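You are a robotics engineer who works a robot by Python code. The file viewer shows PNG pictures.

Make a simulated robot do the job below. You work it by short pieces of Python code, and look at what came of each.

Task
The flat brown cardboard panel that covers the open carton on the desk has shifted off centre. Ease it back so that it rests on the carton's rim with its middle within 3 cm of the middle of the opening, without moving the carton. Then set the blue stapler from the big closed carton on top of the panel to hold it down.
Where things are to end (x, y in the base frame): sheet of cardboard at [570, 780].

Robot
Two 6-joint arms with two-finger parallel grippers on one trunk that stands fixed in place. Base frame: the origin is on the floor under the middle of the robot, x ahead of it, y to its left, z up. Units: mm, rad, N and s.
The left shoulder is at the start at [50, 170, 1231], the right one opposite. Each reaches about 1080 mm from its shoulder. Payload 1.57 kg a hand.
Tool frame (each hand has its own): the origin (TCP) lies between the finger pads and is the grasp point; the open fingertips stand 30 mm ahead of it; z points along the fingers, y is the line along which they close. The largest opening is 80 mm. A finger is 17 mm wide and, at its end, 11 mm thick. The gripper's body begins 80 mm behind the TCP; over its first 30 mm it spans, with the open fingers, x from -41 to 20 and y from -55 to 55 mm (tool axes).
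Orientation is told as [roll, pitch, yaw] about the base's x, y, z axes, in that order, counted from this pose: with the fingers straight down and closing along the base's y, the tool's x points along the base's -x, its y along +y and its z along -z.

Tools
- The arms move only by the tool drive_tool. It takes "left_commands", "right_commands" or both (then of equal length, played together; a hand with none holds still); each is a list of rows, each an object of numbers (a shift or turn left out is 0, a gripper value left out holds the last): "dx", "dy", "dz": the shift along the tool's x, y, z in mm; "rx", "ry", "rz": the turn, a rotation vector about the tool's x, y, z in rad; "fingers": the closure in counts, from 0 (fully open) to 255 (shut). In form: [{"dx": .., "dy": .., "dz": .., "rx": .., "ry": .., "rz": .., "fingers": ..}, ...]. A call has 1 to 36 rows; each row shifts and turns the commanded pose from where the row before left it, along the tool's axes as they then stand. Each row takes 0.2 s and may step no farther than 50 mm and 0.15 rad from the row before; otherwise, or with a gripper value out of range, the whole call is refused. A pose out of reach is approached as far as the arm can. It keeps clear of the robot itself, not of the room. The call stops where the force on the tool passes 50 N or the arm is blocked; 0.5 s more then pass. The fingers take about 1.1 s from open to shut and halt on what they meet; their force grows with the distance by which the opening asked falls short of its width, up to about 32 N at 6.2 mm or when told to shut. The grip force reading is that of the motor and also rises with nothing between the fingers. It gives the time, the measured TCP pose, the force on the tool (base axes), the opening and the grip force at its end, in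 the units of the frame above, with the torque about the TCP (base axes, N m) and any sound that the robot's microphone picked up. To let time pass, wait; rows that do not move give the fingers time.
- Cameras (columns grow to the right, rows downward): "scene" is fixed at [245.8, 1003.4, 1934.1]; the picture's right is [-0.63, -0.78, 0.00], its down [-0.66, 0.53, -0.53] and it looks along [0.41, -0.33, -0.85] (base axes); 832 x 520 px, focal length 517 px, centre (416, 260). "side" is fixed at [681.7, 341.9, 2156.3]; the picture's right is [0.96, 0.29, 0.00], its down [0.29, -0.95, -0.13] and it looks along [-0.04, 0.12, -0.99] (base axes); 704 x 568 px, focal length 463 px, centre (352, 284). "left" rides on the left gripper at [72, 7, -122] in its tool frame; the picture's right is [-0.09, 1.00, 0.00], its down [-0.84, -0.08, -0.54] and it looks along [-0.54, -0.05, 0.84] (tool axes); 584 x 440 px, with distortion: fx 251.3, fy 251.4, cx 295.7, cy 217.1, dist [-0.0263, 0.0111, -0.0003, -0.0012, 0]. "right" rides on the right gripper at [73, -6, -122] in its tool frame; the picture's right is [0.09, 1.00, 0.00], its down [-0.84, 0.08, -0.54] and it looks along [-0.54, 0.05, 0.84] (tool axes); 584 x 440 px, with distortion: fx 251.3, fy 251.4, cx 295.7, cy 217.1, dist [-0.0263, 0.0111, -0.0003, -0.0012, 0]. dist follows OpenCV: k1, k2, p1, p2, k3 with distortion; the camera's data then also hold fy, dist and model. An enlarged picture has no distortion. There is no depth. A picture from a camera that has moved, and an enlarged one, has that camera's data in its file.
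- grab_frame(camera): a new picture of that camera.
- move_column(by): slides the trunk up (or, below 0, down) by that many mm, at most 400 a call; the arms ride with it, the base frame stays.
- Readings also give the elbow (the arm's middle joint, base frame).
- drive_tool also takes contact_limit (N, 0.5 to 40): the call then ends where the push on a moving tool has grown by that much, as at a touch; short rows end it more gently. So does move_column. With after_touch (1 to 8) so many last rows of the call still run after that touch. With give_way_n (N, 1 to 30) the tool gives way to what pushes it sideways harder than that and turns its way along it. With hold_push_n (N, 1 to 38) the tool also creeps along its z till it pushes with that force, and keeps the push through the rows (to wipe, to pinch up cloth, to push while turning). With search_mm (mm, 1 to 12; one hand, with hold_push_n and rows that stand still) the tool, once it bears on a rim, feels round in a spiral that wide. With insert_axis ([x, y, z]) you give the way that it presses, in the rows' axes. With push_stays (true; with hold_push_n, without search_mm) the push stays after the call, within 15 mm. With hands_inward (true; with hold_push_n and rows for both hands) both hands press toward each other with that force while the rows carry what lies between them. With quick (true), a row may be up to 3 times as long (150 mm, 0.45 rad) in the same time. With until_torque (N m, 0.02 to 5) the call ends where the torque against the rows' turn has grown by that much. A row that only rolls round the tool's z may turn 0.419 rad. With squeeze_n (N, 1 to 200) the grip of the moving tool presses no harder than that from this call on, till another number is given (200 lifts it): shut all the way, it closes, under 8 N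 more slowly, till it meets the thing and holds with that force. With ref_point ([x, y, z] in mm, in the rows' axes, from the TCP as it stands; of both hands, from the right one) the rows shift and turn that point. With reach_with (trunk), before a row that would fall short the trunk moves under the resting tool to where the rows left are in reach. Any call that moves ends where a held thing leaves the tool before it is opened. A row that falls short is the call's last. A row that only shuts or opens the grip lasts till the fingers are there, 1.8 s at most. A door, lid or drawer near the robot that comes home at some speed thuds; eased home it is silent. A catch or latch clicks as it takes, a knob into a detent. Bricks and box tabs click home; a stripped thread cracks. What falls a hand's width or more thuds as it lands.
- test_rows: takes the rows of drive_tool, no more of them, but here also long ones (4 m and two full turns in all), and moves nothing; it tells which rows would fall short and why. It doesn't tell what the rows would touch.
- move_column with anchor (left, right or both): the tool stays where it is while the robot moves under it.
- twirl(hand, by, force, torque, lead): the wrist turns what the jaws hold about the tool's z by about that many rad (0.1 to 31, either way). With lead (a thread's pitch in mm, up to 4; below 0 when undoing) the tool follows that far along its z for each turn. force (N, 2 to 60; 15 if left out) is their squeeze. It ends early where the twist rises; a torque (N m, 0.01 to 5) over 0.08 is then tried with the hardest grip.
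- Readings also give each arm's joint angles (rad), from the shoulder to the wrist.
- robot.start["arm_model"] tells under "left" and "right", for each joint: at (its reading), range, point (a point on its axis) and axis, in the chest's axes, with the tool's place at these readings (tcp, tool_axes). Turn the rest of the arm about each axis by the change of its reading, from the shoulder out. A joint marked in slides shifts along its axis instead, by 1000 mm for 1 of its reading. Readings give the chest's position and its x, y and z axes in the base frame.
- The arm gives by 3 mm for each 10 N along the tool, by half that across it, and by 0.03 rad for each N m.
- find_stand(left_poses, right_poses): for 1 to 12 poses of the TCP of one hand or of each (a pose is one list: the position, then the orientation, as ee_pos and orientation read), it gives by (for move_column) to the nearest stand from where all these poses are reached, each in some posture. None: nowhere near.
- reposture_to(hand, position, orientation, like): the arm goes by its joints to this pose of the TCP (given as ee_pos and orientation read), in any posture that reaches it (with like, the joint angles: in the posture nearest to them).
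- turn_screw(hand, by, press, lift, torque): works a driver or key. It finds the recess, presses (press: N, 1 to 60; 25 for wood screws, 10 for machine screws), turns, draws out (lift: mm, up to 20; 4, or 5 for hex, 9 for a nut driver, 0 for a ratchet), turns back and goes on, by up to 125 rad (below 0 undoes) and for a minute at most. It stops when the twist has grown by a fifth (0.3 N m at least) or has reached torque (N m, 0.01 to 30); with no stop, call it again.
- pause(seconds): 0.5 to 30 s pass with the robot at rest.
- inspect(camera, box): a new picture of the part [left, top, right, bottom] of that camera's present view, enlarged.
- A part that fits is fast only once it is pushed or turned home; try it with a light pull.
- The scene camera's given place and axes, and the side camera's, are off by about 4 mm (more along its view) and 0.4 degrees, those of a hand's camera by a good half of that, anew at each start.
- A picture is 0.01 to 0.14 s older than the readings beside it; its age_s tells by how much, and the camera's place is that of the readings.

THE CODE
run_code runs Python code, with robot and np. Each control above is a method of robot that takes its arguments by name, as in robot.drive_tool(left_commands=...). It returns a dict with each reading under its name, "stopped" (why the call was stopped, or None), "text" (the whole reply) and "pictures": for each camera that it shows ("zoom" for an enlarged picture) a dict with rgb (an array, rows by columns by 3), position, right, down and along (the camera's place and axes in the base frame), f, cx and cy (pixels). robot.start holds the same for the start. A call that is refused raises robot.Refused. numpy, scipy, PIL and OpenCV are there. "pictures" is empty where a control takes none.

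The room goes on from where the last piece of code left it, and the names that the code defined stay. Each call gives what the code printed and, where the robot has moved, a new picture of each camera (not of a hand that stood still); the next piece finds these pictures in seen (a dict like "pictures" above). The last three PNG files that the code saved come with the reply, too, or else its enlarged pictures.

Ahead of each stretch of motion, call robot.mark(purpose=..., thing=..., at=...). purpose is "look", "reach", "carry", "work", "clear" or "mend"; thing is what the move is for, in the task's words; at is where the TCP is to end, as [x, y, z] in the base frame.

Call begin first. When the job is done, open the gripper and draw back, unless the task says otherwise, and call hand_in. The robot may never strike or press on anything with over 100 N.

Request:
begin()

```text
The code runs in /workdir/runs/start0.
t: 0.0
left_ee_pos: [792.4, 170.1, 1009.4]
left_orientation: [0.001, 0.0, 0.001]
left_wrist_force: [-0.1, 0.1, 0.2]
left_wrist_torque: [-0.02, 0.01, 0.0]
left_gripper_width: 80.0
left_finger_force: 0.1
left_joint angles: [0.0, 0.0, 0.14, 0.202, 0.0, -1.571, 0.0]
left_elbow: [691.5, 169.5, 1234.1]
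right_ee_pos: [793.5, -168.6, 1009.9]
right_orientation: [-0.001, 0.0, -0.002]
right_wrist_force: [0.7, 0.6, 0.3]
right_wrist_torque: [-0.02, 0.0, 0.02]
right_gripper_width: 79.8
right_finger_force: 0.0
right_joint angles: [0.0, 0.0, 0.171, 0.171, 0.0, -1.569, 0.002]
right_elbow: [690.5, -169.1, 1231.8]
trunk travel left (down, up): [-736.0, 234.0]
chest position: [1.9, 0.7, 1229.4]
chest axes: [[1.0, 0.0, -0.0009], [0.0, 1.0, 0.0], [0.0009, 0.0, 1.0]]
at 0 s; pictures: scene, right, left, side
```

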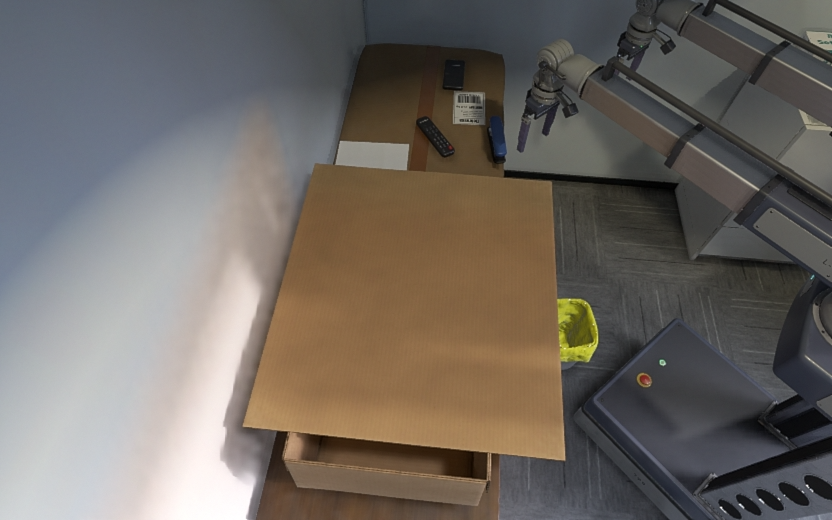

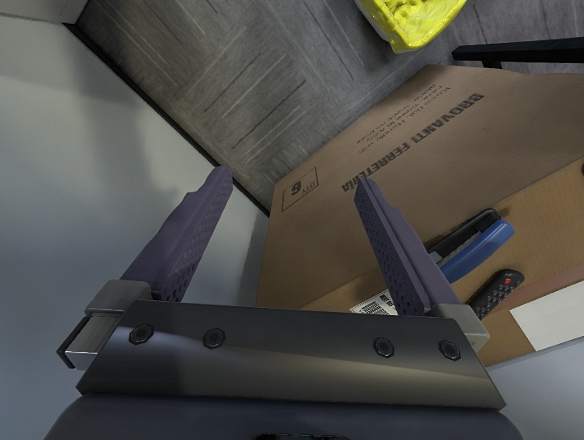

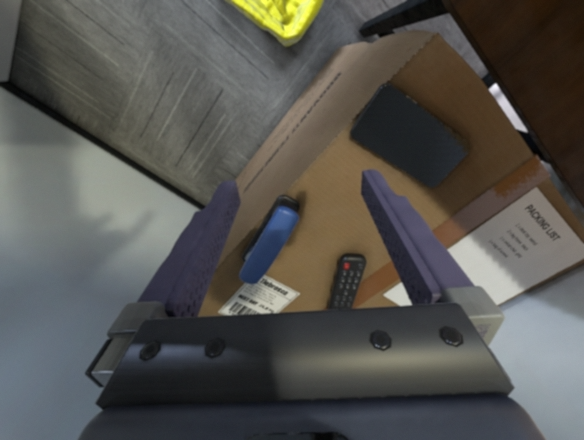

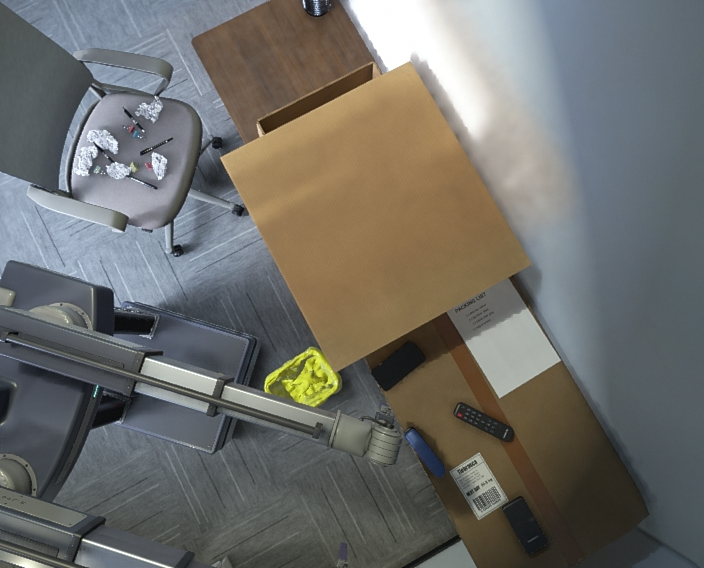

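```python
import json
print(robot.start.keys())
print(robot.start['arm_model'])
for k,v in robot.start['pictures'].items():
    print(k,{a:b for a,b in v.items() if a!='rgb'})
r=robot.inspect(camera='scene',box=[230,380,430,510])
print(r['text'])
r=robot.inspect(camera='scene',box=[430,380,630,510])
r=robot.inspect(camera='side',box=[200,30,440,200])
```

```text
dict_keys(['stopped', 'text', 't', 'left_ee_pos', 'left_orientation', 'left_wrist_force', 'left_wrist_torque', 'left_gripper_width', 'left_finger_force', 'left_joint angles', 'left_elbow', 'right_ee_pos', 'right_orientation', 'right_wrist_force', 'right_wrist_torque', 'right_gripper_width', 'right_finger_force', 'right_joint angles', 'right_elbow', 'trunk travel left (down, up)', 'chest position', 'chest axes', 'pictures', 'arm_model'])
{'left': {'at': [-0.00017, 0.0, 0.13928, 0.20316, -0.0007, -1.57027, 0.00052], 'range': [[-1.8675, 1.8675], [0.0, 0.0], [0.0, 0.24435], [0.0, 0.24435], [-2.86234, 2.86234], [-2.00713, 2.00713], [-3.00197, 3.00197]], 'point': [[49.0, 170.0, -109.3], [48.9, 170.0, 0.7], [468.1, 169.9, 1.1], [691.3, 169.9, 1.3], [691.3, 169.9, 1.3], [791.3, 169.8, 1.4], [791.4, 169.9, -63.6]], 'axis': [[-0.0009, 0.0, 1.0], [0.0, 0.0, 0.0], [1.0, -0.0002, 0.0009], [1.0, -0.0002, 0.0009], [-1.0, 0.0002, -0.0009], [-0.0002, -1.0, -0.0008], [-0.0014, -0.0008, 1.0]], 'slides': [False, False, True, True, False, False, False], 'tcp': [791.6, 170.0, -218.6], 'tool_axes': [[-1.0, -0.0004, -0.0014], [-0.0004, 1.0, 0.0008], [0.0014, 0.0008, -1.0]]}, 'right': {'at': [-0.00017, 0.0, 0.17122, 0.17122, -0.00087, -1.56957, 0.00105], 'range': [[-1.8675, 1.8675], [0.0, 0.0], [0.0, 0.24435], [0.0, 0.24435], [-2.86234, 2.86234], [-2.00713, 2.00713], [-3.00197, 3.00197]], 'point': [[49.0, -170.0, -109.3], [48.9, -170.0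, 0.7], [500.0, -169.9, 1.1], [691.3, -169.9, 1.3], [691.3, -169.9, 1.3], [791.3, -169.9, 1.4], [791.4, -169.9, -63.6]], 'axis': [[0.0009, 0.0, -1.0], [0.0, 0.0, 0.0], [1.0, 0.0002, 0.0009], [1.0, 0.0002, 0.0009], [1.0, 0.0002, 0.0009], [0.0002, -1.0, 0.0008], [0.0021, -0.0008, -1.0]], 'slides': [False, False, True, True, False, False, False], 'tcp': [791.7, -170.1, -218.6], 'tool_axes': [[-1.0, 0.0008, -0.0021], [0.0008, 1.0, -0.0008], [0.0021, -0.0008, -1.0]]}}
scene {'position': array([ 245.8, 1003.4, 1934.1]), 'right': array([-0.6281, -0.7781,  0.    ]), 'down': array([-0.6617,  0.5341, -0.5262]), 'along': array([ 0.4094, -0.3305, -0.8504]), 'f': 516.9, 'cx': 416.0, 'cy': 260.0, 'age_s': 0.098}
right {'position': array([ 720.3, -176.1, 1131. ]), 'right': array([-9.160e-02,  9.958e-01, -9.000e-04]), 'down': array([0.8357, 0.0773, 0.5437]), 'along': array([ 0.5415,  0.0491, -0.8393]), 'f': 251.3, 'cx': 295.7, 'cy': 217.1, 'fy': 251.4, 'dist': array([-0.0263,  0.0111, -0.0003, -0.0012,  0.    ]), 'model': 'radial', 'age_s': 0.109}
left {'position': array([ 720.9,  177.1, 1131.8]), 'right': array([9.300e-02, 9.957e-01, 4.000e-04]), 'down': array([ 0.8373, -0.0785,  0.5411]), 'along': array([ 0.5388, -0.05  , -0.8409]), 'f': 251.3, 'cx': 295.7, 'cy': 217.1, 'fy': 251.4, 'dist': array([-0.0263,  0.0111, -0.0003, -0.0012,  0.    ]), 'model': 'radial', 'age_s': 0.103}
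side {'position': array([ 681.7,  341.9, 2156.3]), 'right': array([0.9577, 0.2876, 0.    ]), 'down': array([ 0.2852, -0.9497, -0.1294]), 'along': array([-0.0372,  0.1239, -0.9916]), 'f': 463.1, 'cx': 352.0, 'cy': 284.0, 'age_s': 0.11}
4.00 times; it has an f, cx and cy of its own
at 0 s; pictures: 002_zoom.png, 003_zoom.png, 004_zoom.png
```

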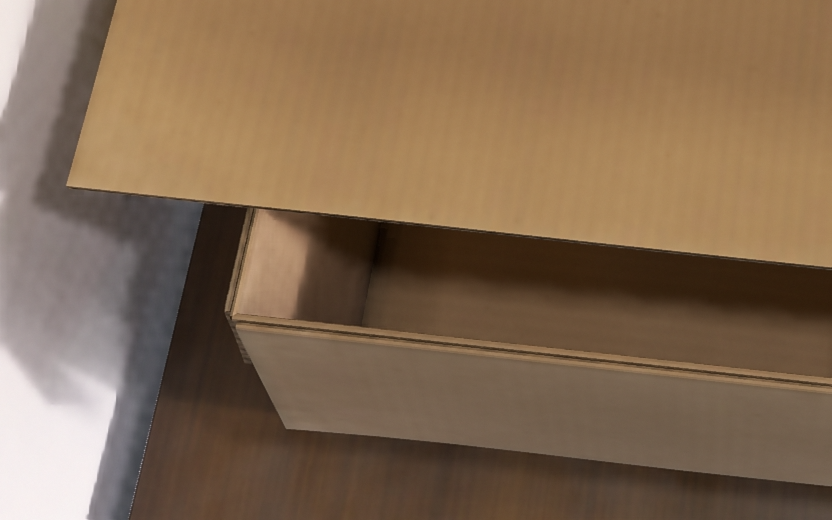

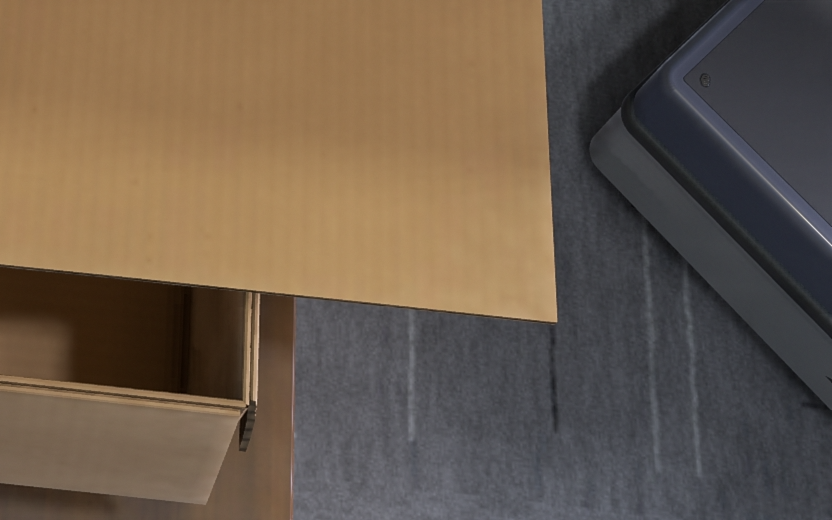

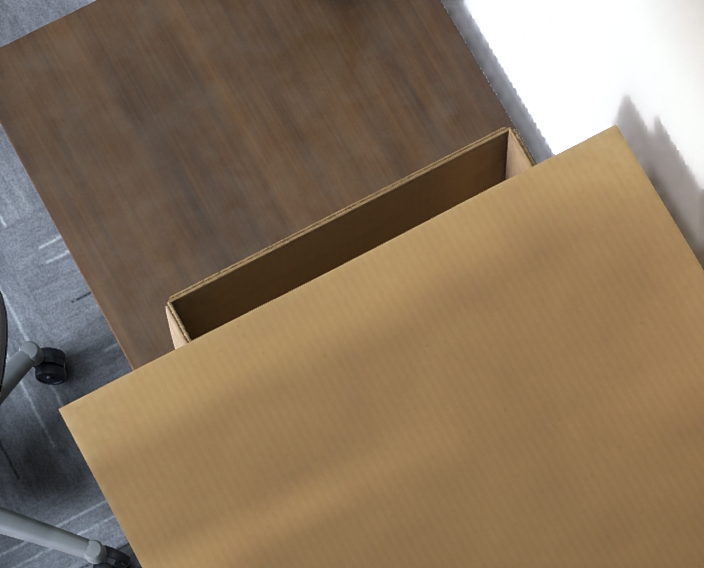

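```python
import cv2
from PIL import Image
P0=robot.start['pictures']
def ray(c,u,v):
    if 'dist' in c and c.get('dist') is not None and np.any(np.array(c['dist'])!=0):
        K=np.array([[c['f'],0,c['cx']],[0,c.get('fy',c['f']),c['cy']],[0,0,1.]])
        x,y=cv2.undistortPoints(np.array([[[u,v]]],float),K,np.array(c['dist']))[0,0]
    else:
        x,y=(u-c['cx'])/c['f'],(v-c['cy'])/c['f']
    d=np.array(c['along'])+x*np.array(c['right'])+y*np.array(c['down'])
    return np.array(c['position'],float),d/np.linalg.norm(d)
def tri(*obs):
    A=np.zeros((3,3));b=np.zeros(3);rs=[]
    for c,u,v in obs:
        o,d=ray(c,u,v);M=np.eye(3)-np.outer(d,d);A+=M;b+=M@o;rs.append((o,M))
    p=np.linalg.solve(A,b)
    return p.round(1),[round(float(np.linalg.norm(M@(p-o))),1) for o,M in rs]
def onz(c,u,v,z):
    o,d=ray(c,u,v);return (o+d*(z-o[2])/d[2]).round(1)
def proj(c,p):
    q=np.array(p,float)-np.array(c['position']);z=q@np.array(c['along'])
    x,y=q@np.array(c['right'])/z,q@np.array(c['down'])/z
    if 'dist' in c and c.get('dist') is not None:
        k1,k2,p1,p2,k3=c['dist'];r2=x*x+y*y;s=1+k1*r2+k2*r2*r2+k3*r2**3
        x,y=x*s+2*p1*x*y+p2*(r2+2*x*x),y*s+p1*(r2+2*y*y)+2*p2*x*y
    return np.array([c['cx']+c['f']*x,c['cy']+c.get('fy',c['f'])*y])
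sc,sd=P0['scene'],P0['side']
for a,b in [((244,426.5),(410,61.5)),((565,460.5),(220,157)),((552,182),(334,373)),((315,164),(530,264)),((284.5,459),(374.5,61)),((488,482),(257.5,121))]:
    print(tri((sc,*a),(sd,*b)))
Z={}
def zoom(cam,box):
    r=robot.inspect(camera=cam,box=box);return r['pictures']['zoom']
Z['st_sc']=zoom('scene',[430,90,570,180])
Z['st_sd']=zoom('side',[370,400,490,500])
Z['st_l']=zoom('left',[200,170,360,310])
```

```text
(array([ 613.1, 1095.6, 1016. ]), [2.8, 2.8])
(array([ 220.7,  701.6, 1019.8]), [0.7, 0.7])
(array([ 659.5,  263. , 1007. ]), [0.1, 0.1])
(array([1052.1,  662.2, 1008.3]), [0.6, 0.6])
(array([ 522.4, 1069. , 1017.2]), [3.3, 3.3])
(array([ 278.6,  824.4, 1012.8]), [0.6, 0.6])
at 0 s; pictures: 005_zoom.png, 006_zoom.png, 007_zoom.png
```

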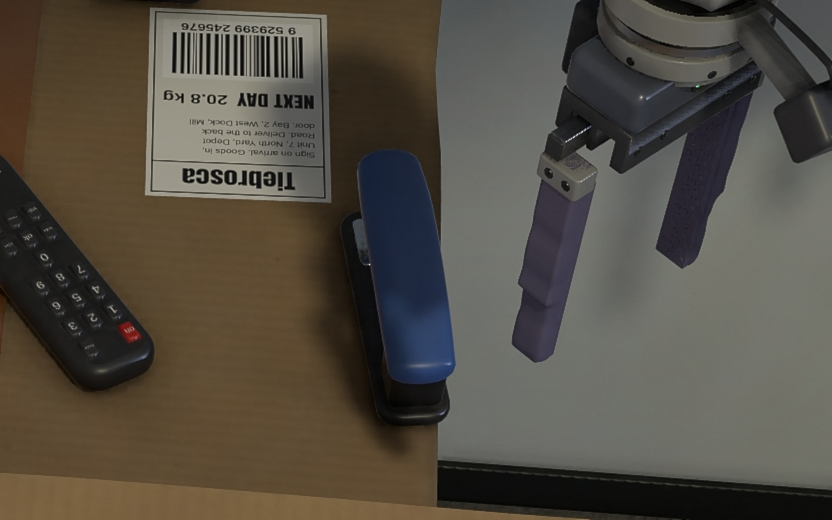

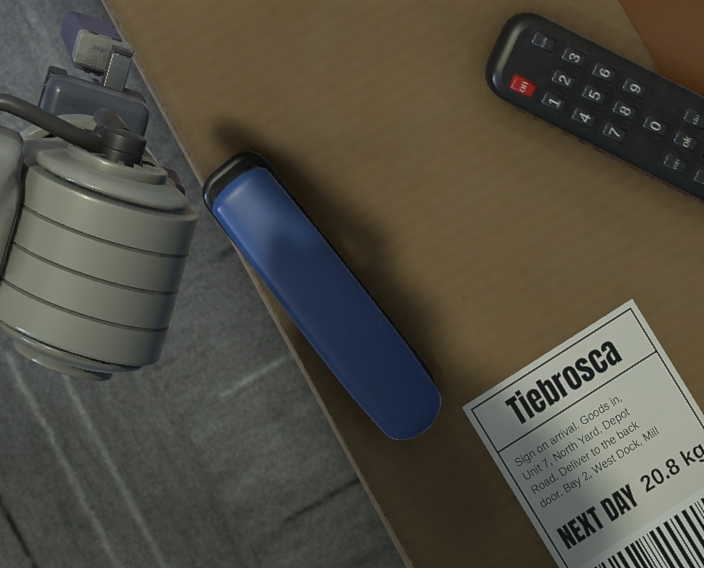

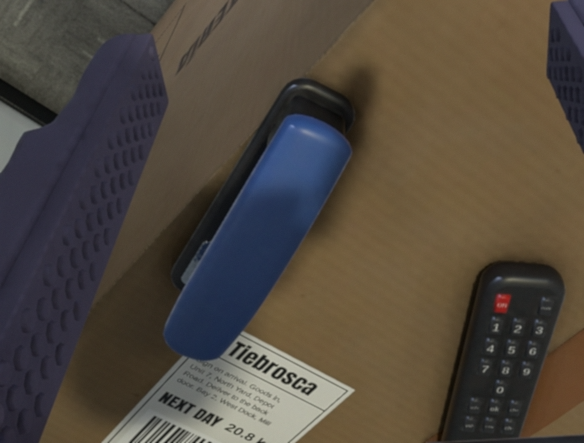

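```python
Z['a']=zoom('scene',[235,405,331,465])
Z['b']=zoom('scene',[470,435,590,510])
Z['c']=zoom('side',[355,40,435,105])
```

```text
at 0 s; pictures: 008_zoom.png, 009_zoom.png, 010_zoom.png
```

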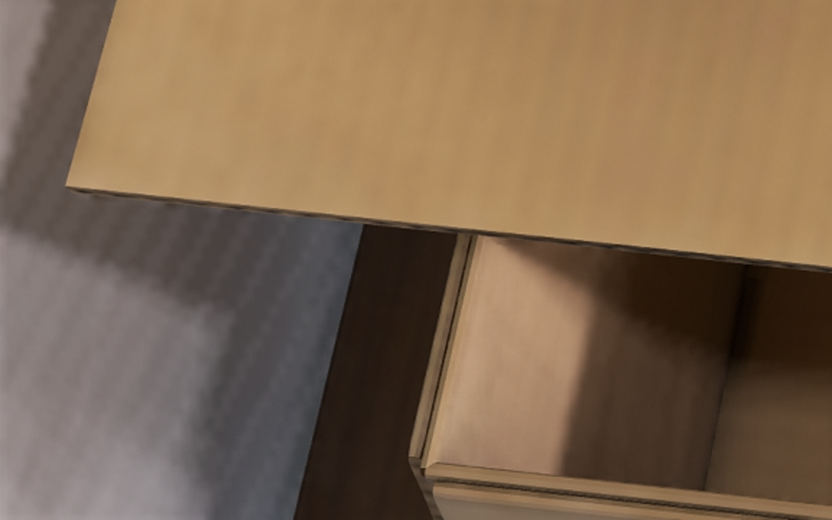

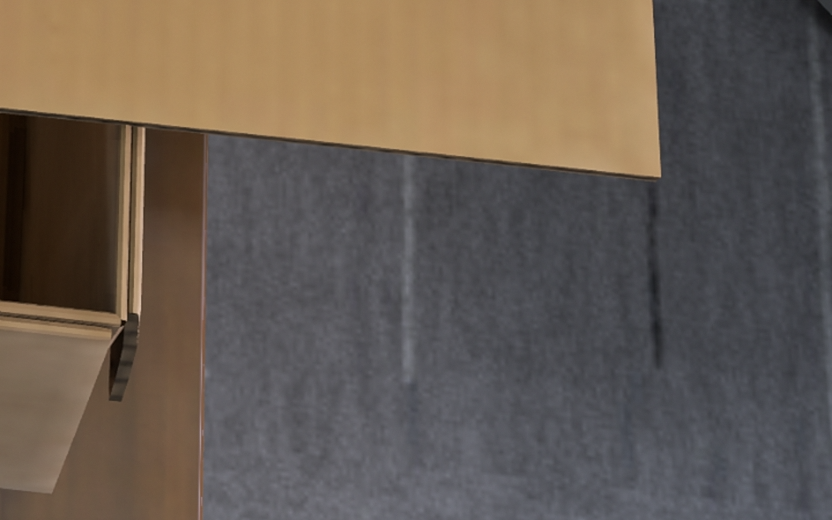

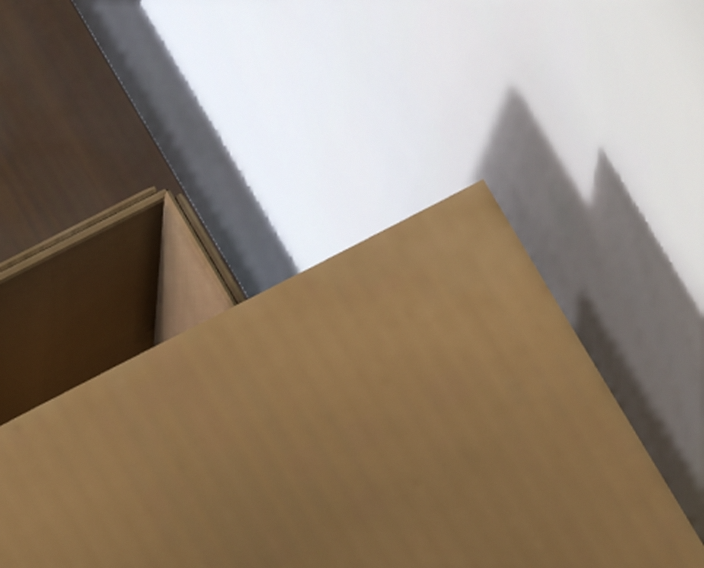

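```python
Z['d']=zoom('side',[205,105,285,170])
Z['e']=zoom('side',[310,300,430,400])
Z['f']=zoom('side',[460,220,560,300])
```

```text
at 0 s; pictures: 011_zoom.png, 012_zoom.png, 013_zoom.png
```

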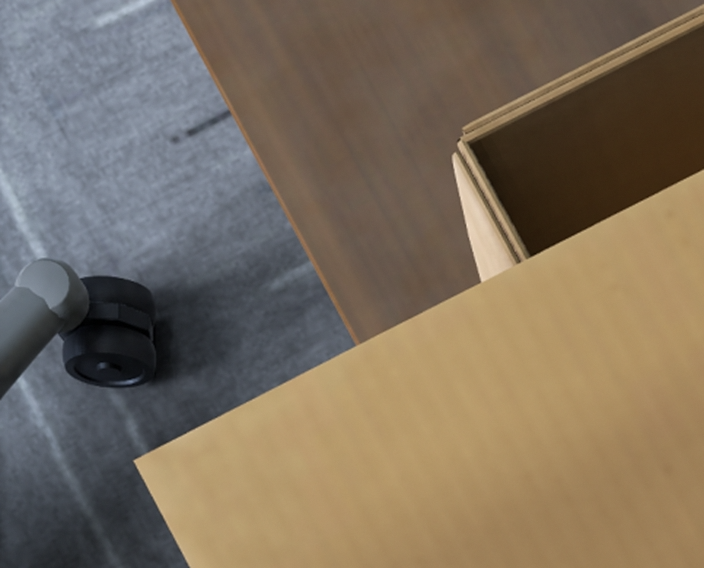

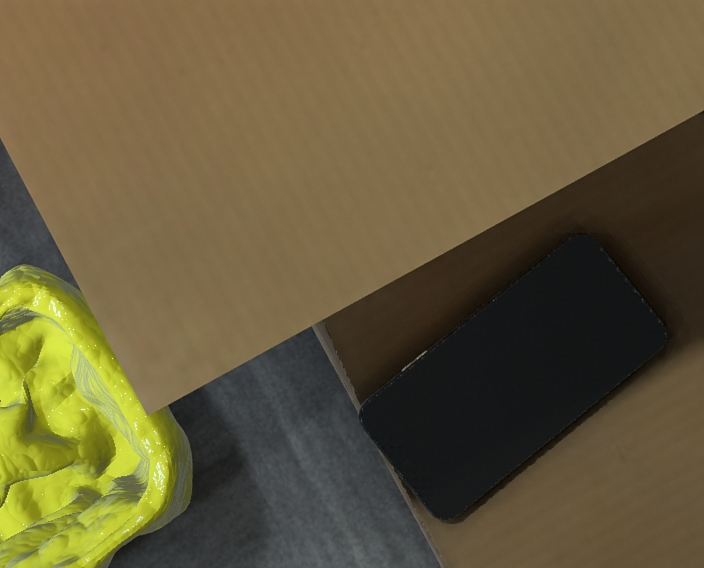

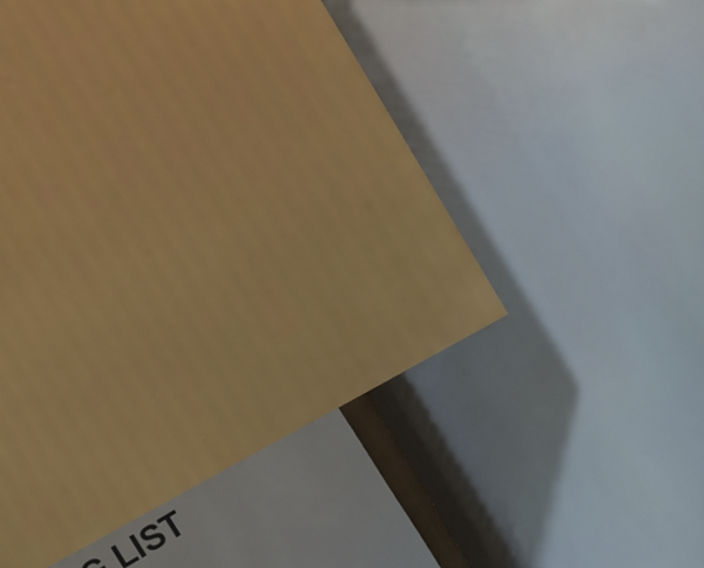

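```python
from scipy.spatial.transform import Rotation as Rot
A=tri((Z['a'],66,186),(Z['c'],484,180));B=tri((Z['b'],661,177),(Z['d'],134,460))
C=tri((sc,552,182),(Z['e'],149,415));D=tri((sc,315,164),(Z['f'],508,315))
print(A,B,C,D,sep='\n')
print('rim',tri((Z['a'],440,463),(Z['c'],164,198)),tri((Z['b'],115,313),(Z['d'],470,145)))
cen=(A[0]+B[0]+C[0]+D[0])/4;print(cen)
# stapler and label
print('label',tri((Z['st_sc'],331,202),(Z['st_sd'],463,406)),tri((Z['st_sc'],145,195),(Z['st_sd'],633,299),(Z['st_l'],355,390)))
print('red',tri((Z['st_sc'],129,332),(Z['st_sd'],522,86),(Z['st_l'],503,303)))
print('nose',tri((Z['st_sc'],388,151),(Z['st_sd'],420,432),(Z['st_l'],192,357)))
print('heel top',tri((Z['st_sc'],420,372),(Z['st_sd'],240,184),(Z['st_l'],318,124)))
print('heel base',tri((Z['st_sc'],415,420),(Z['st_sd'],224,166),(Z['st_l'],326,86)))
print('cabinet',onz(sc,690,258,0),onz(sc,676,190,0), onz(sc,815,268,0))
for z in (600,700,800,900,1000): print(z,onz(sc,805,125,z),onz(sc,762,65,z))
R0=np.diag([-1.,1,-1])
def Rof(o): return Rot.from_euler('xyz',o).as_matrix()@R0
print(robot.test_rows(left_commands=[{'dz':200}])['text'])
print(robot.test_rows(left_commands=[{'dz':-60}])['text'])
print(robot.test_rows(left_commands=[{'dx':-40,'dy':200,'rz':0.785}])['text'])
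```

```text
(array([ 613.2, 1096.9, 1018.6]), [2.3, 2.3])
(array([ 220.4,  700.6, 1017.7]), [0.5, 0.5])
(array([ 659.9,  262.8, 1006.6]), [0.3, 0.3])
(array([1056.7,  662.1, 1005.6]), [2.7, 2.7])
rim (array([ 521.7, 1066.3, 1014.5]), [2.1, 2.1]) (array([ 281.9,  824. , 1012.4]), [0.2, 0.2])
[ 637.55   680.6   1012.125]
label (array([1048.5,   79. ,  786. ]), [0.8, 0.8]) (array([1116.4,  152.2,  790.3]), [4.3, 1.9, 5.7])
red (array([1031.8,  239. ,  809.4]), [3.4, 1.0, 4.2])
nose (array([1017.3,   74.6,  847.2]), [4.2, 1.3, 4.4])
heel top (array([908.3, 151.9, 817.8]), [1.0, 3.1, 3.0])
heel base (array([903.2, 154.9, 789.8]), [0.6, 2.3, 2.3])
cabinet [ 425.9 -695.1   -0. ] [ 700.3 -968.1    0. ] [   52.8 -1075.6     0. ]
600 [ 450.8 -971.8  600. ] [  734.1 -1151.2   600. ]
700 [ 435.4 -823.7  700. ] [ 697.5 -989.7  700. ]
800 [ 420.  -675.6  800. ] [ 660.9 -828.2  800. ]
900 [ 404.7 -527.6  900. ] [ 624.3 -666.7  900. ]
1000 [ 389.3 -379.5 1000. ] [ 587.7 -505.2 1000. ]
left hand would fall short: row 1 (row 1: the arm can't take that pose from this posture; short by 199.0 mm and 0.0 rad; the last pose is in reach with the trunk moved by -200.0 mm; with reach_with the robot looks for a place from which the rows are in reach)
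left hand would fall short: row 1 (row 1: the arm can't take that pose from this posture; short by 60.0 mm and 0.0 rad; no clear posture reaches the last pose from here; with reach_with the robot looks for a place from which the rows are in reach)
every row is in reach
at 0 s; pictures: scene, side
```

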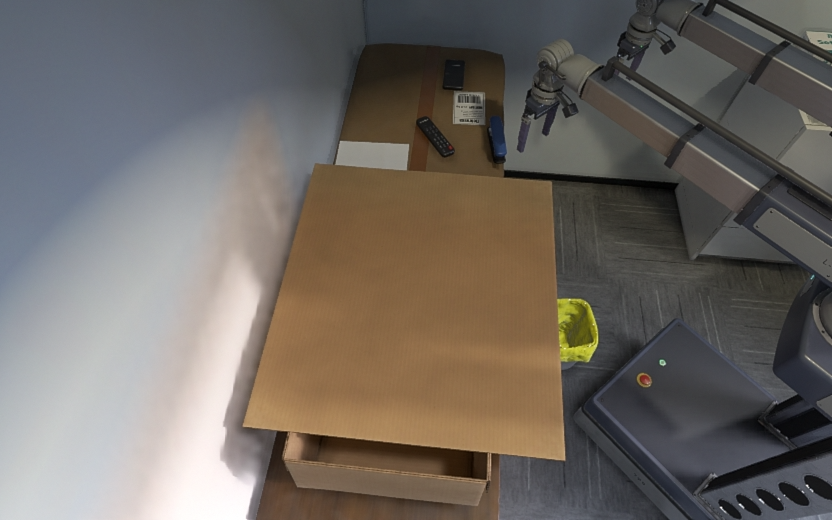

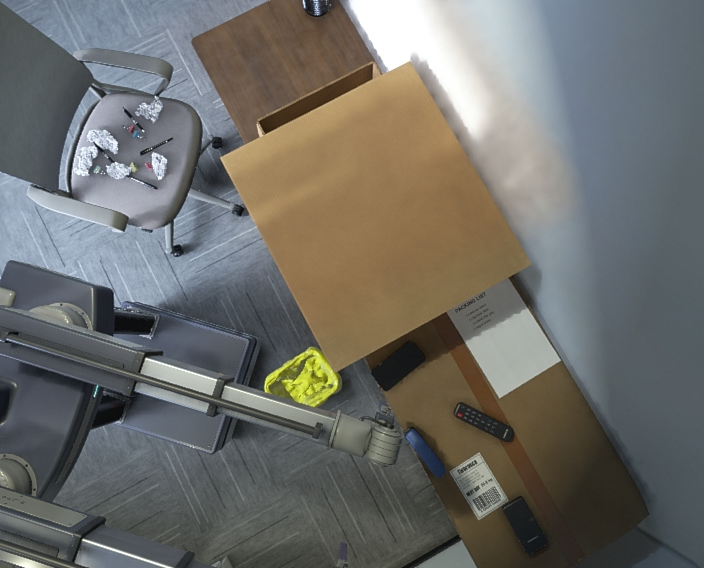

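```python
state=robot.start
def pose(s=None):
    s=s or state
    return np.array(s['left_ee_pos'],float),Rof(s['left_orientation'])
def rows_for(poses,fingers=None,start=None):
    p,R=start or pose();rows=[]
    for i,(q,S) in enumerate(poses):
        d=R.T@(np.array(q)-p);w=Rot.from_matrix(R.T@S).as_rotvec()
        row=dict(dx=float(d[0]),dy=float(d[1]),dz=float(d[2]),rx=float(w[0]),ry=float(w[1]),rz=float(w[2]))
        if fingers is not None: row['fingers']=float(fingers[i] if hasattr(fingers,'__len__') else fingers)
        rows.append(row);p,R=np.array(q,float),S
    return rows
def ease(t): return t*t*(3-2*t)
def slerp(R,S,t): return R@Rot.from_rotvec(t*Rot.from_matrix(R.T@S).as_rotvec()).as_matrix()
def bez(P,t):
    P=[np.array(p,float) for p in P]
    while len(P)>1: P=[a*(1-t)+b*t for a,b in zip(P[:-1],P[1:])]
    return P[0]
def show(s):
    print({k:s[k] for k in s if k in('stopped','t','left_ee_pos','left_orientation','left_wrist_force','left_wrist_torque','left_gripper_width','left_finger_force','left_joint angles','right_ee_pos','chest position')})
u=np.array([-0.711,0.703,0]);u/=np.linalg.norm(u);v=np.array([u[1],-u[0],0])
goal=np.array([570,780,0.]);c0=np.array([637.5,680.6,0])
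d=(goal-c0);L=np.linalg.norm(d);d/=L
p,R=pose()
contact=c0-d*(310/(d@u));contact[2]=p[2]
pre=contact-d*32
yaw=np.arctan2(v[1],v[0])-np.pi/2
Rp=Rof([0,0,yaw]);print(contact,pre,yaw,Rp.round(2))
N=11
ps=[(bez([p,pre-d*70,pre],ease((i+1)/N)),slerp(R,Rp,ease(min(1,(i+1)/(N-2))))) for i in range(N)]
rows=rows_for(ps)
print(robot.test_rows(left_commands=rows)['text'])
robot.mark(purpose='reach',thing='cardboard panel',at=pre.tolist())
state=robot.drive_tool(left_commands=rows);show(state)
```

```text
[ 815.00106629  419.2132446  1009.4       ] [ 832.97822858  392.74020858 1009.4       ] -0.7797405151354061 [[-0.71  0.7   0.  ]
 [ 0.7   0.71  0.  ]
 [ 0.    0.   -1.  ]]
every row is in reach
{'stopped': None, 't': 2.8, 'left_ee_pos': [834.3, 393.1, 1009.2], 'left_orientation': [-0.002, -0.001, -0.778], 'left_wrist_force': [-0.4, 0.9, 0.1], 'left_wrist_torque': [0.0, 0.0, -0.02], 'left_gripper_width': 80.0, 'left_finger_force': 0.1, 'left_joint angles': [0.278, 0.0, 0.178, 0.236, 0.002, -1.573, -1.056], 'right_ee_pos': [793.0, -168.4, 1009.9], 'chest position': [2.0, 1.1, 1229.4]}
at 3 s; pictures: scene, left, side
```

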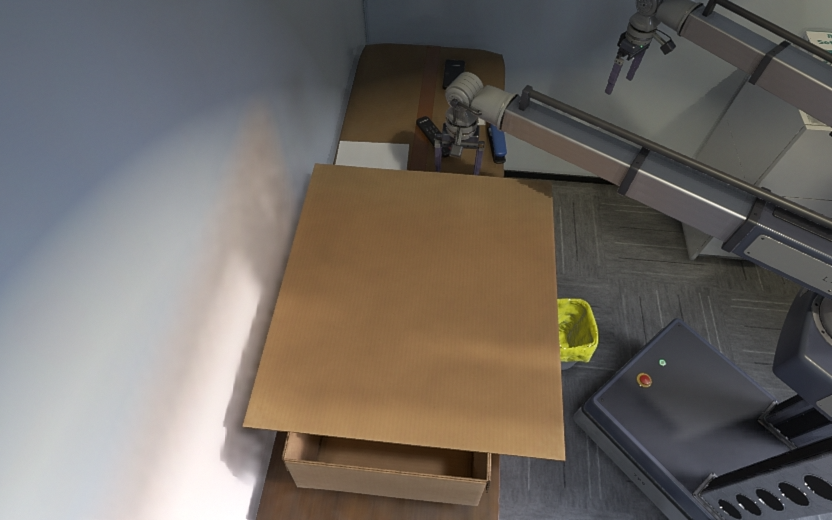

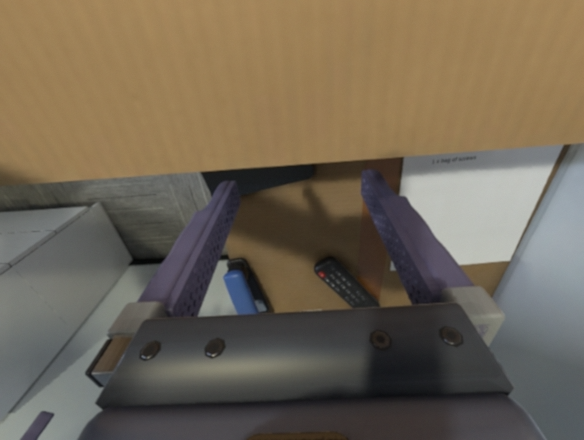

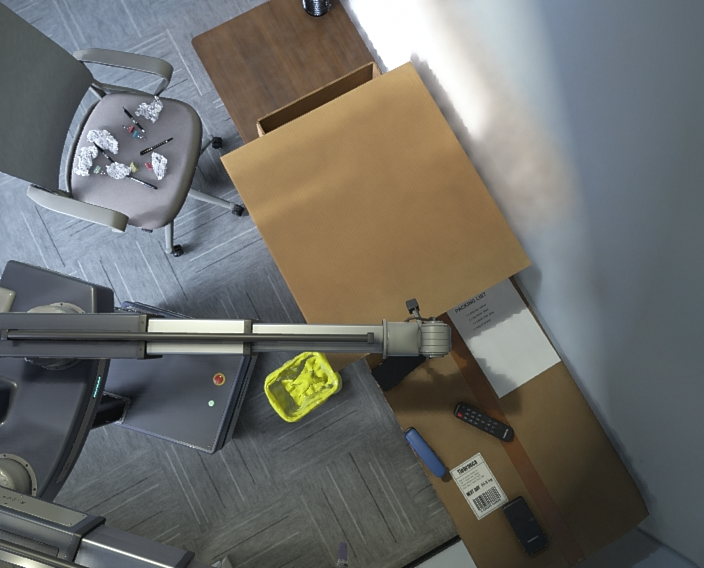

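```python
S1=seen
lc=seen['left']
for z in (1000,1006,1012,1018):
    a,b=onz(lc,100,178,z),onz(lc,500,149,z);print(z,a,b,(a@u).round(1),(b@u).round(1))
print(C[0]@u,D[0]@u,pose()[0]@u)
Z['st_l2']=zoom('left',[200,240,300,325])
Z['rem_l2']=zoom('left',[290,240,400,325])
```

```text
1000 [ 740.2  333.4 1000. ] [ 897.7  488.7 1000. ] -291.9 -294.7
1006 [ 742.4  338.7 1006. ] [ 892.6  487.  1006. ] -289.8 -292.3
1012 [ 744.6  344.1 1012. ] [ 887.6  485.2 1012. ] -287.5 -290.0
1018 [ 746.8  349.4 1018. ] [ 882.6  483.4 1018. ] -285.4 -287.7
-284.4789072451421 -285.8959985653854 -316.8807817935081
at 3 s; pictures: 021_zoom.png, 022_zoom.png
```

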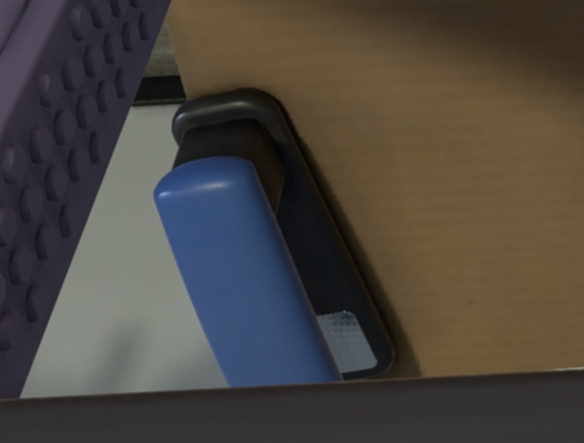

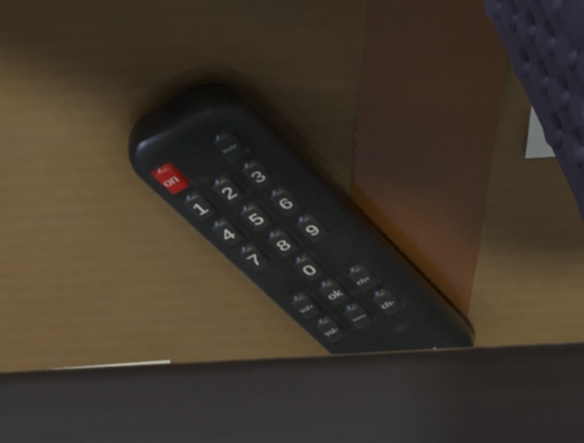

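```python
p,R=pose()
end=contact+d*(L-11); end[2]=p[2]
mid=p+(end-p)*(72/np.linalg.norm(end-p))
N=15
ps=[(p+(mid-p)*(i+1)/N,R) for i in range(N)]
robot.mark(purpose='work',thing='cardboard panel',at=end.tolist())
state=robot.drive_tool(left_commands=rows_for(ps),contact_limit=5);show(state)
Z['a2']=zoom('scene',[235,405,331,465]);Z['b2']=zoom('scene',[470,435,590,510])
```

```text
{'stopped': "stopped in row 14 (left hand): the force on the tool changed by as much as was asked; the commanded pose now lies on the row's line, as far along as the tool got", 't': 6.2, 'left_ee_pos': [800.5, 441.0, 1009.4], 'left_orientation': [-0.003, 0.001, -0.776], 'left_wrist_force': [0.4, -1.0, 0.1], 'left_wrist_torque': [0.01, -0.01, 0.01], 'left_gripper_width': 80.0, 'left_finger_force': 0.0, 'left_joint angles': [0.347, 0.0, 0.171, 0.227, 0.0, -1.573, -1.124], 'right_ee_pos': [793.0, -168.2, 1009.9], 'chest position': [1.9, 1.2, 1229.4]}
at 6 s; pictures: scene, left, side, 024_zoom.png, 025_zoom.png
```

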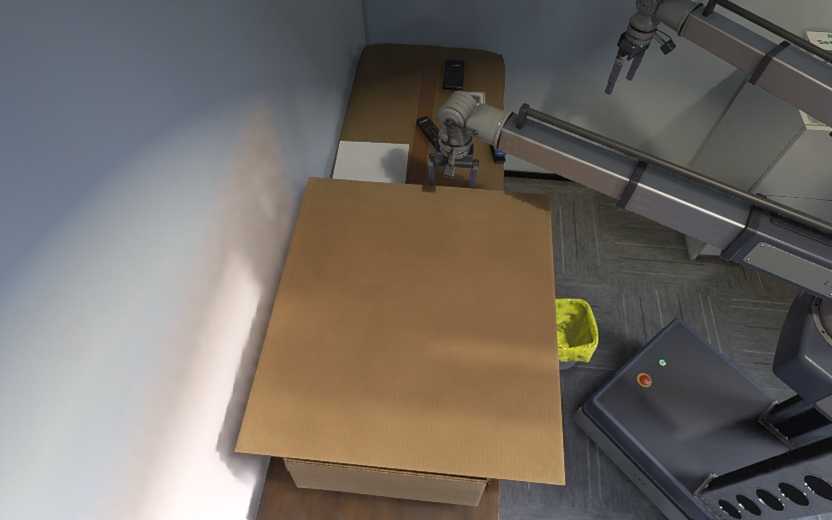

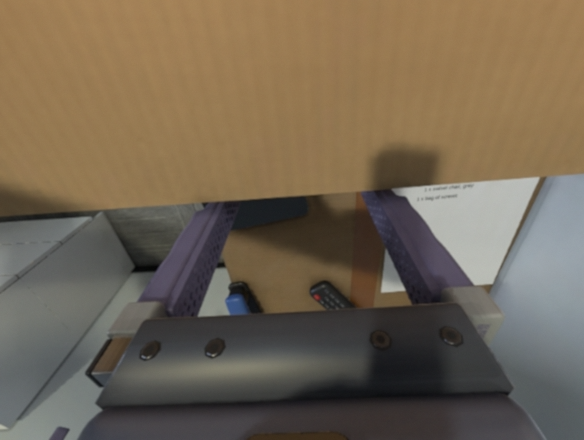

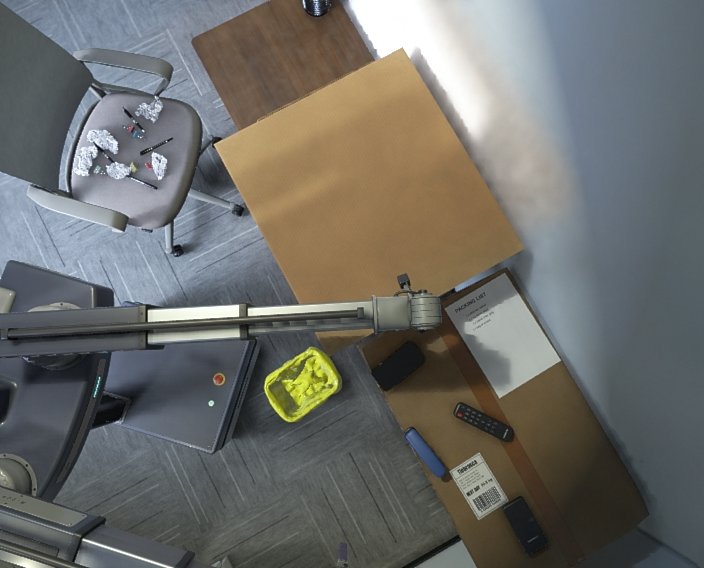

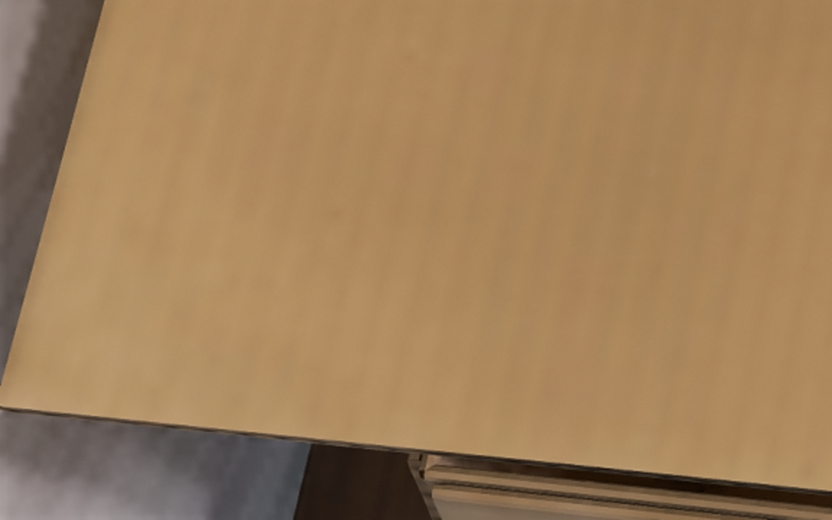

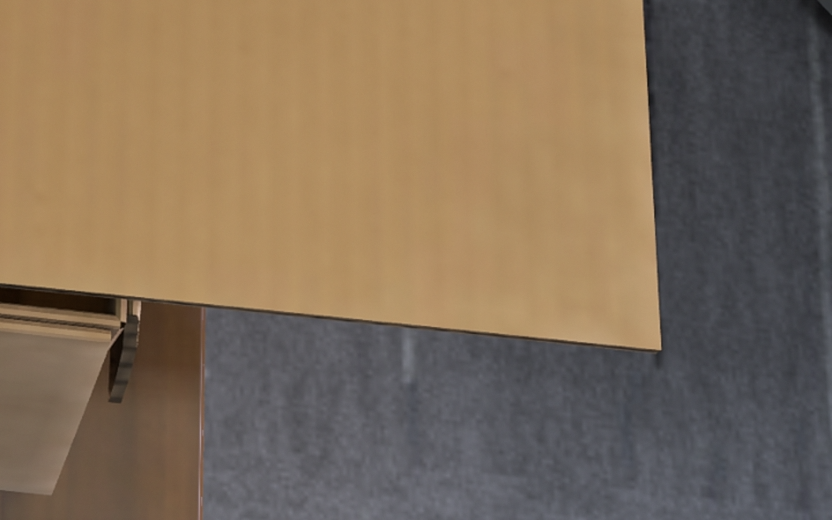

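```python
S2=seen
def shift(a,b,box):
    l,t,r,bt=box
    g=lambda im:cv2.cvtColor(np.ascontiguousarray(im['rgb']).astype(np.uint8),cv2.COLOR_RGB2GRAY).astype(np.float32)
    T=g(a)[t:bt,l:r];res=cv2.matchTemplate(g(b),T,cv2.TM_CCOEFF_NORMED)
    _,m,_,loc=cv2.minMaxLoc(res);return loc[0]-l,loc[1]-t,round(m,2)
print('carton px',shift(Z['b'],Z['b2'],(20,340,150,505)),shift(Z['a'],Z['a2'],(415,478,520,512)),Z['b']['f'],Z['a']['f'])
print('B moved',onz(Z['b2'],661,349,1017.7)-B[0],'A moved',onz(Z['a2'],-1,407,1018.6)-A[0])
lc=S2['left']
im=lc['rgb'].astype(int)
Z['e2']=zoom('left',[180,160,420,260])
Z['c2']=zoom('side',[330,40,410,105]);Z['d2']=zoom('side',[225,95,305,160])
print(pose()[0]@u)
```

```text
carton px (0, 1, 0.97) (-1, 2, 0.98) 3584.1 4480.1
B moved [-25.9  29.1   0. ] A moved [-31.5  29.5   0. ]
-259.167489973129
at 6 s; pictures: 027_zoom.png, 028_zoom.png, 029_zoom.png
```

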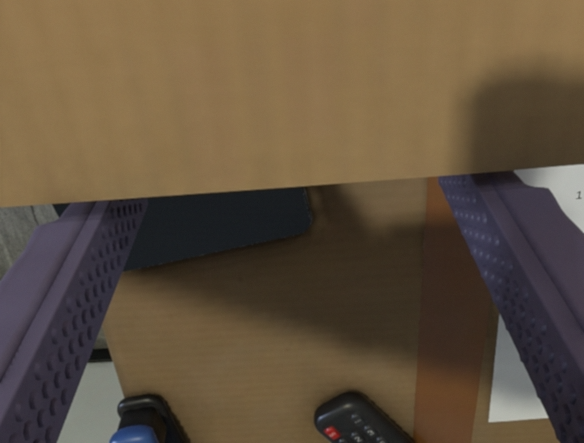

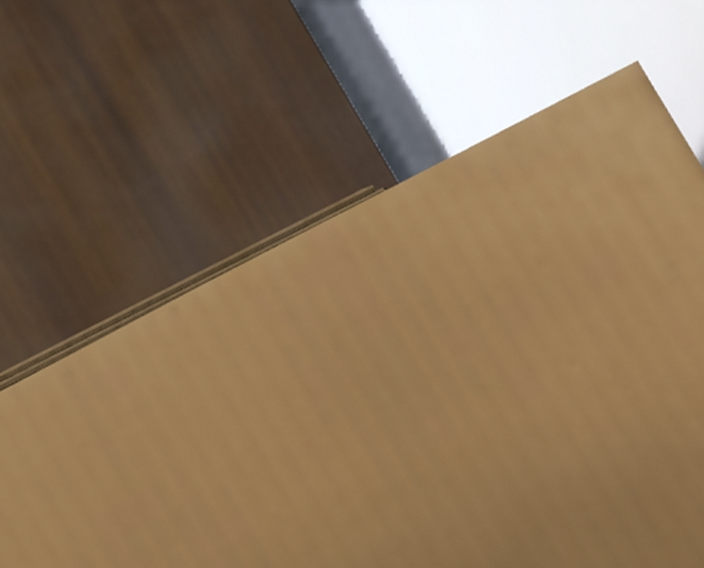

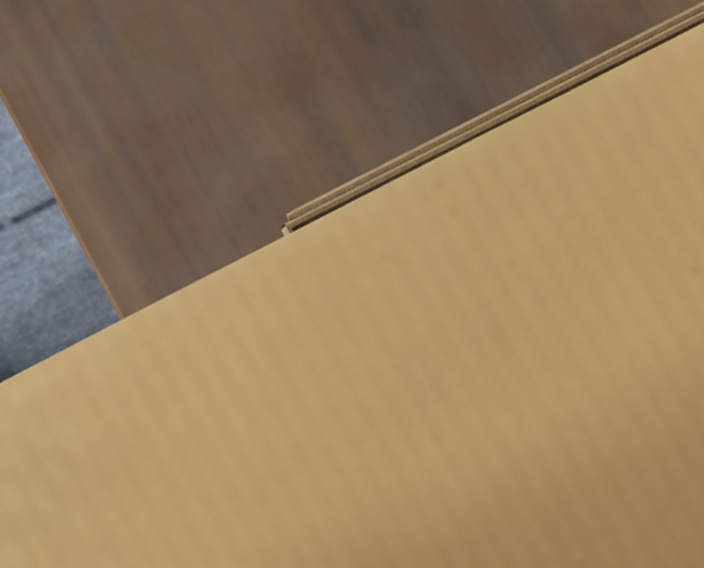

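```python
A2=onz(Z['c2'],638,61,1015);A1=onz(Z['c'],484,180,1015);print('A',A2-A1,(A2-A1)@u,(A2-A1)@v)
B2=onz(Z['b2'],661,349,1015);B1=onz(Z['b'],661,177,1015);print('B',B2-B1,(B2-B1)@u,(B2-B1)@v)
for z in (1000,1006,1012,1018):
    a,b=onz(Z['e2'],20,206,z),onz(Z['e2'],560,167,z);print(z,a,b,(a@u).round(1),(b@u).round(1))
Z['f2']=zoom('scene',[405,140,505,205])
Z['C2']=zoom('scene',[510,170,590,220])
Z['D2']=zoom('scene',[280,150,360,200])
```

```text
A [-29.4  32.    0. ] 43.40526010569809 2.084081369978719
B [-26.5  28.9   0. ] 39.16348742772819 1.9186590364560467
1000 [ 752.3  396.7 1000. ] [ 845.3  489.8 1000. ] -256.0 -256.7
1006 [ 752.3  401.2 1006. ] [ 841.1  490.1 1006. ] -252.9 -253.5
1012 [ 752.4  405.8 1012. ] [ 836.8  490.4 1012. ] -249.7 -250.2
1018 [ 752.5  410.4 1018. ] [ 832.6  490.7 1018. ] -246.5 -247.0
at 6 s; pictures: 030_zoom.png, 031_zoom.png, 032_zoom.png
```

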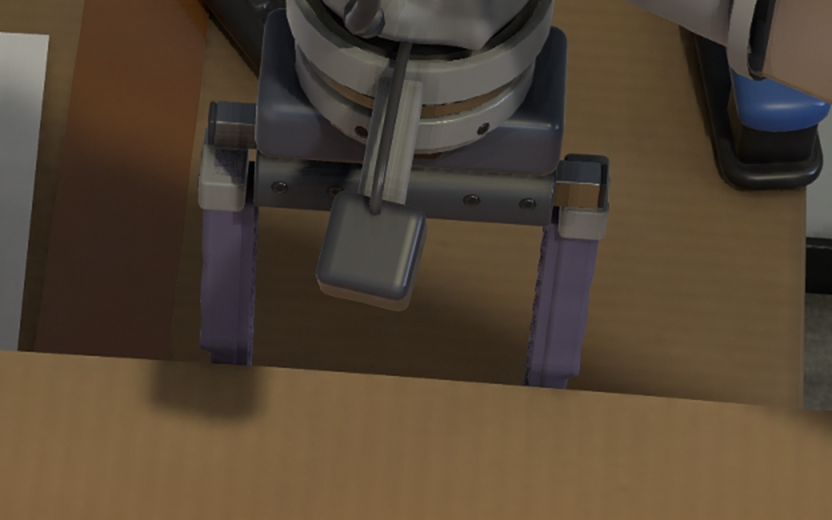

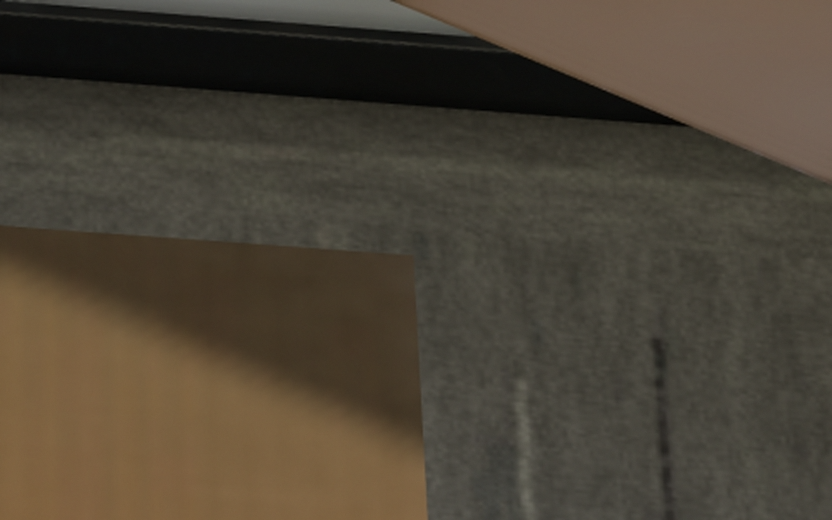

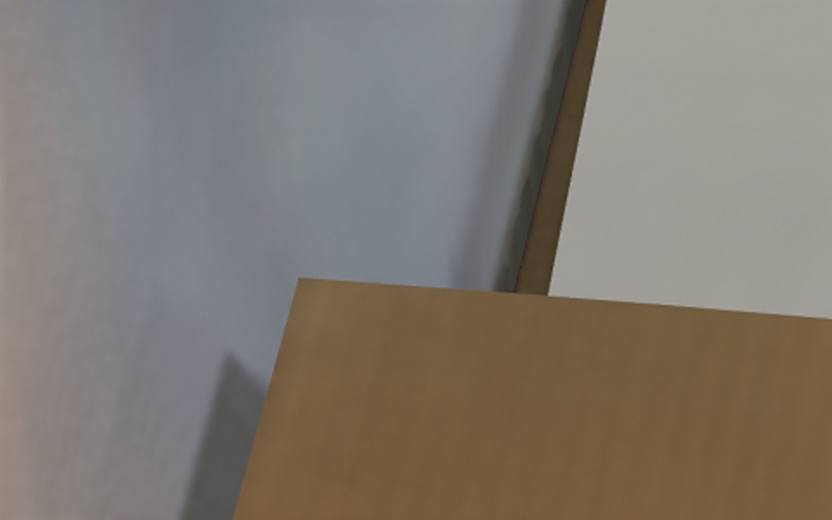

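```python
p,R=pose()
zb=1009.4;zhat=np.array([0,0,1.])
def Rt(a):
    z=-np.sin(a)*u-np.cos(a)*zhat;x=np.cos(a)*u-np.sin(a)*zhat
    return np.column_stack([x,np.cross(z,x),z])
al=np.radians(35);N=8;ps=[]
ue,zt,w=-248.,1014.,10.
for i in range(N):
    t=ease((i+1)/N);a=al*t
    du=np.interp((i+1)/N,[0,0.15,0.5,1],[0,-3,-3,5.5])
    q=p+u*du;q[2]=zb+220*(1-np.cos(a))
    ps.append((q,slerp(R,Rt(al),t)))
    print(round(np.degrees(a)),q.round(1),'gap',round(ue-(q@u+w/np.cos(a)+(zt-q[2])*np.tan(a)),1))
rows=rows_for(ps)
t=robot.test_rows(left_commands=rows)['text'];print(t)
if t.startswith('every'):
    robot.mark(purpose='work',thing='cardboard panel',at=[float(ps[-1][0][0]),float(ps[-1][0][1]),1020.])
    state=robot.drive_tool(left_commands=rows);show(state)
```

```text
2 [ 802.3  439.2 1009.5] gap 3.5
5 [ 802.6  438.9 1010.4] gap 3.8
11 [ 802.6  438.9 1013.5] gap 3.9
18 [ 802.6  438.9 1019.6] gap 5.4
24 [ 801.1  440.4 1028.3] gap 7.4
30 [ 799.6  441.9 1038. ] gap 12.0
33 [ 798.1  443.4 1045.9] gap 16.9
35 [ 796.6  444.9 1049.2] gap 18.1
every row is in reach
{'stopped': None, 't': 8.5, 'left_ee_pos': [797.4, 445.2, 1049.8], 'left_orientation': [0.008, -0.611, -0.788], 'left_wrist_force': [0.0, -0.4, -0.6], 'left_wrist_torque': [0.01, -0.01, -0.01], 'left_gripper_width': 80.0, 'left_finger_force': 0.1, 'left_joint angles': [0.506, 0.0, 0.148, 0.202, 0.592, -1.407, -1.344], 'right_ee_pos': [792.8, -169.3, 1009.4], 'chest position': [1.1, 0.6, 1230.0]}
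at 8 s; pictures: scene, left, side
```

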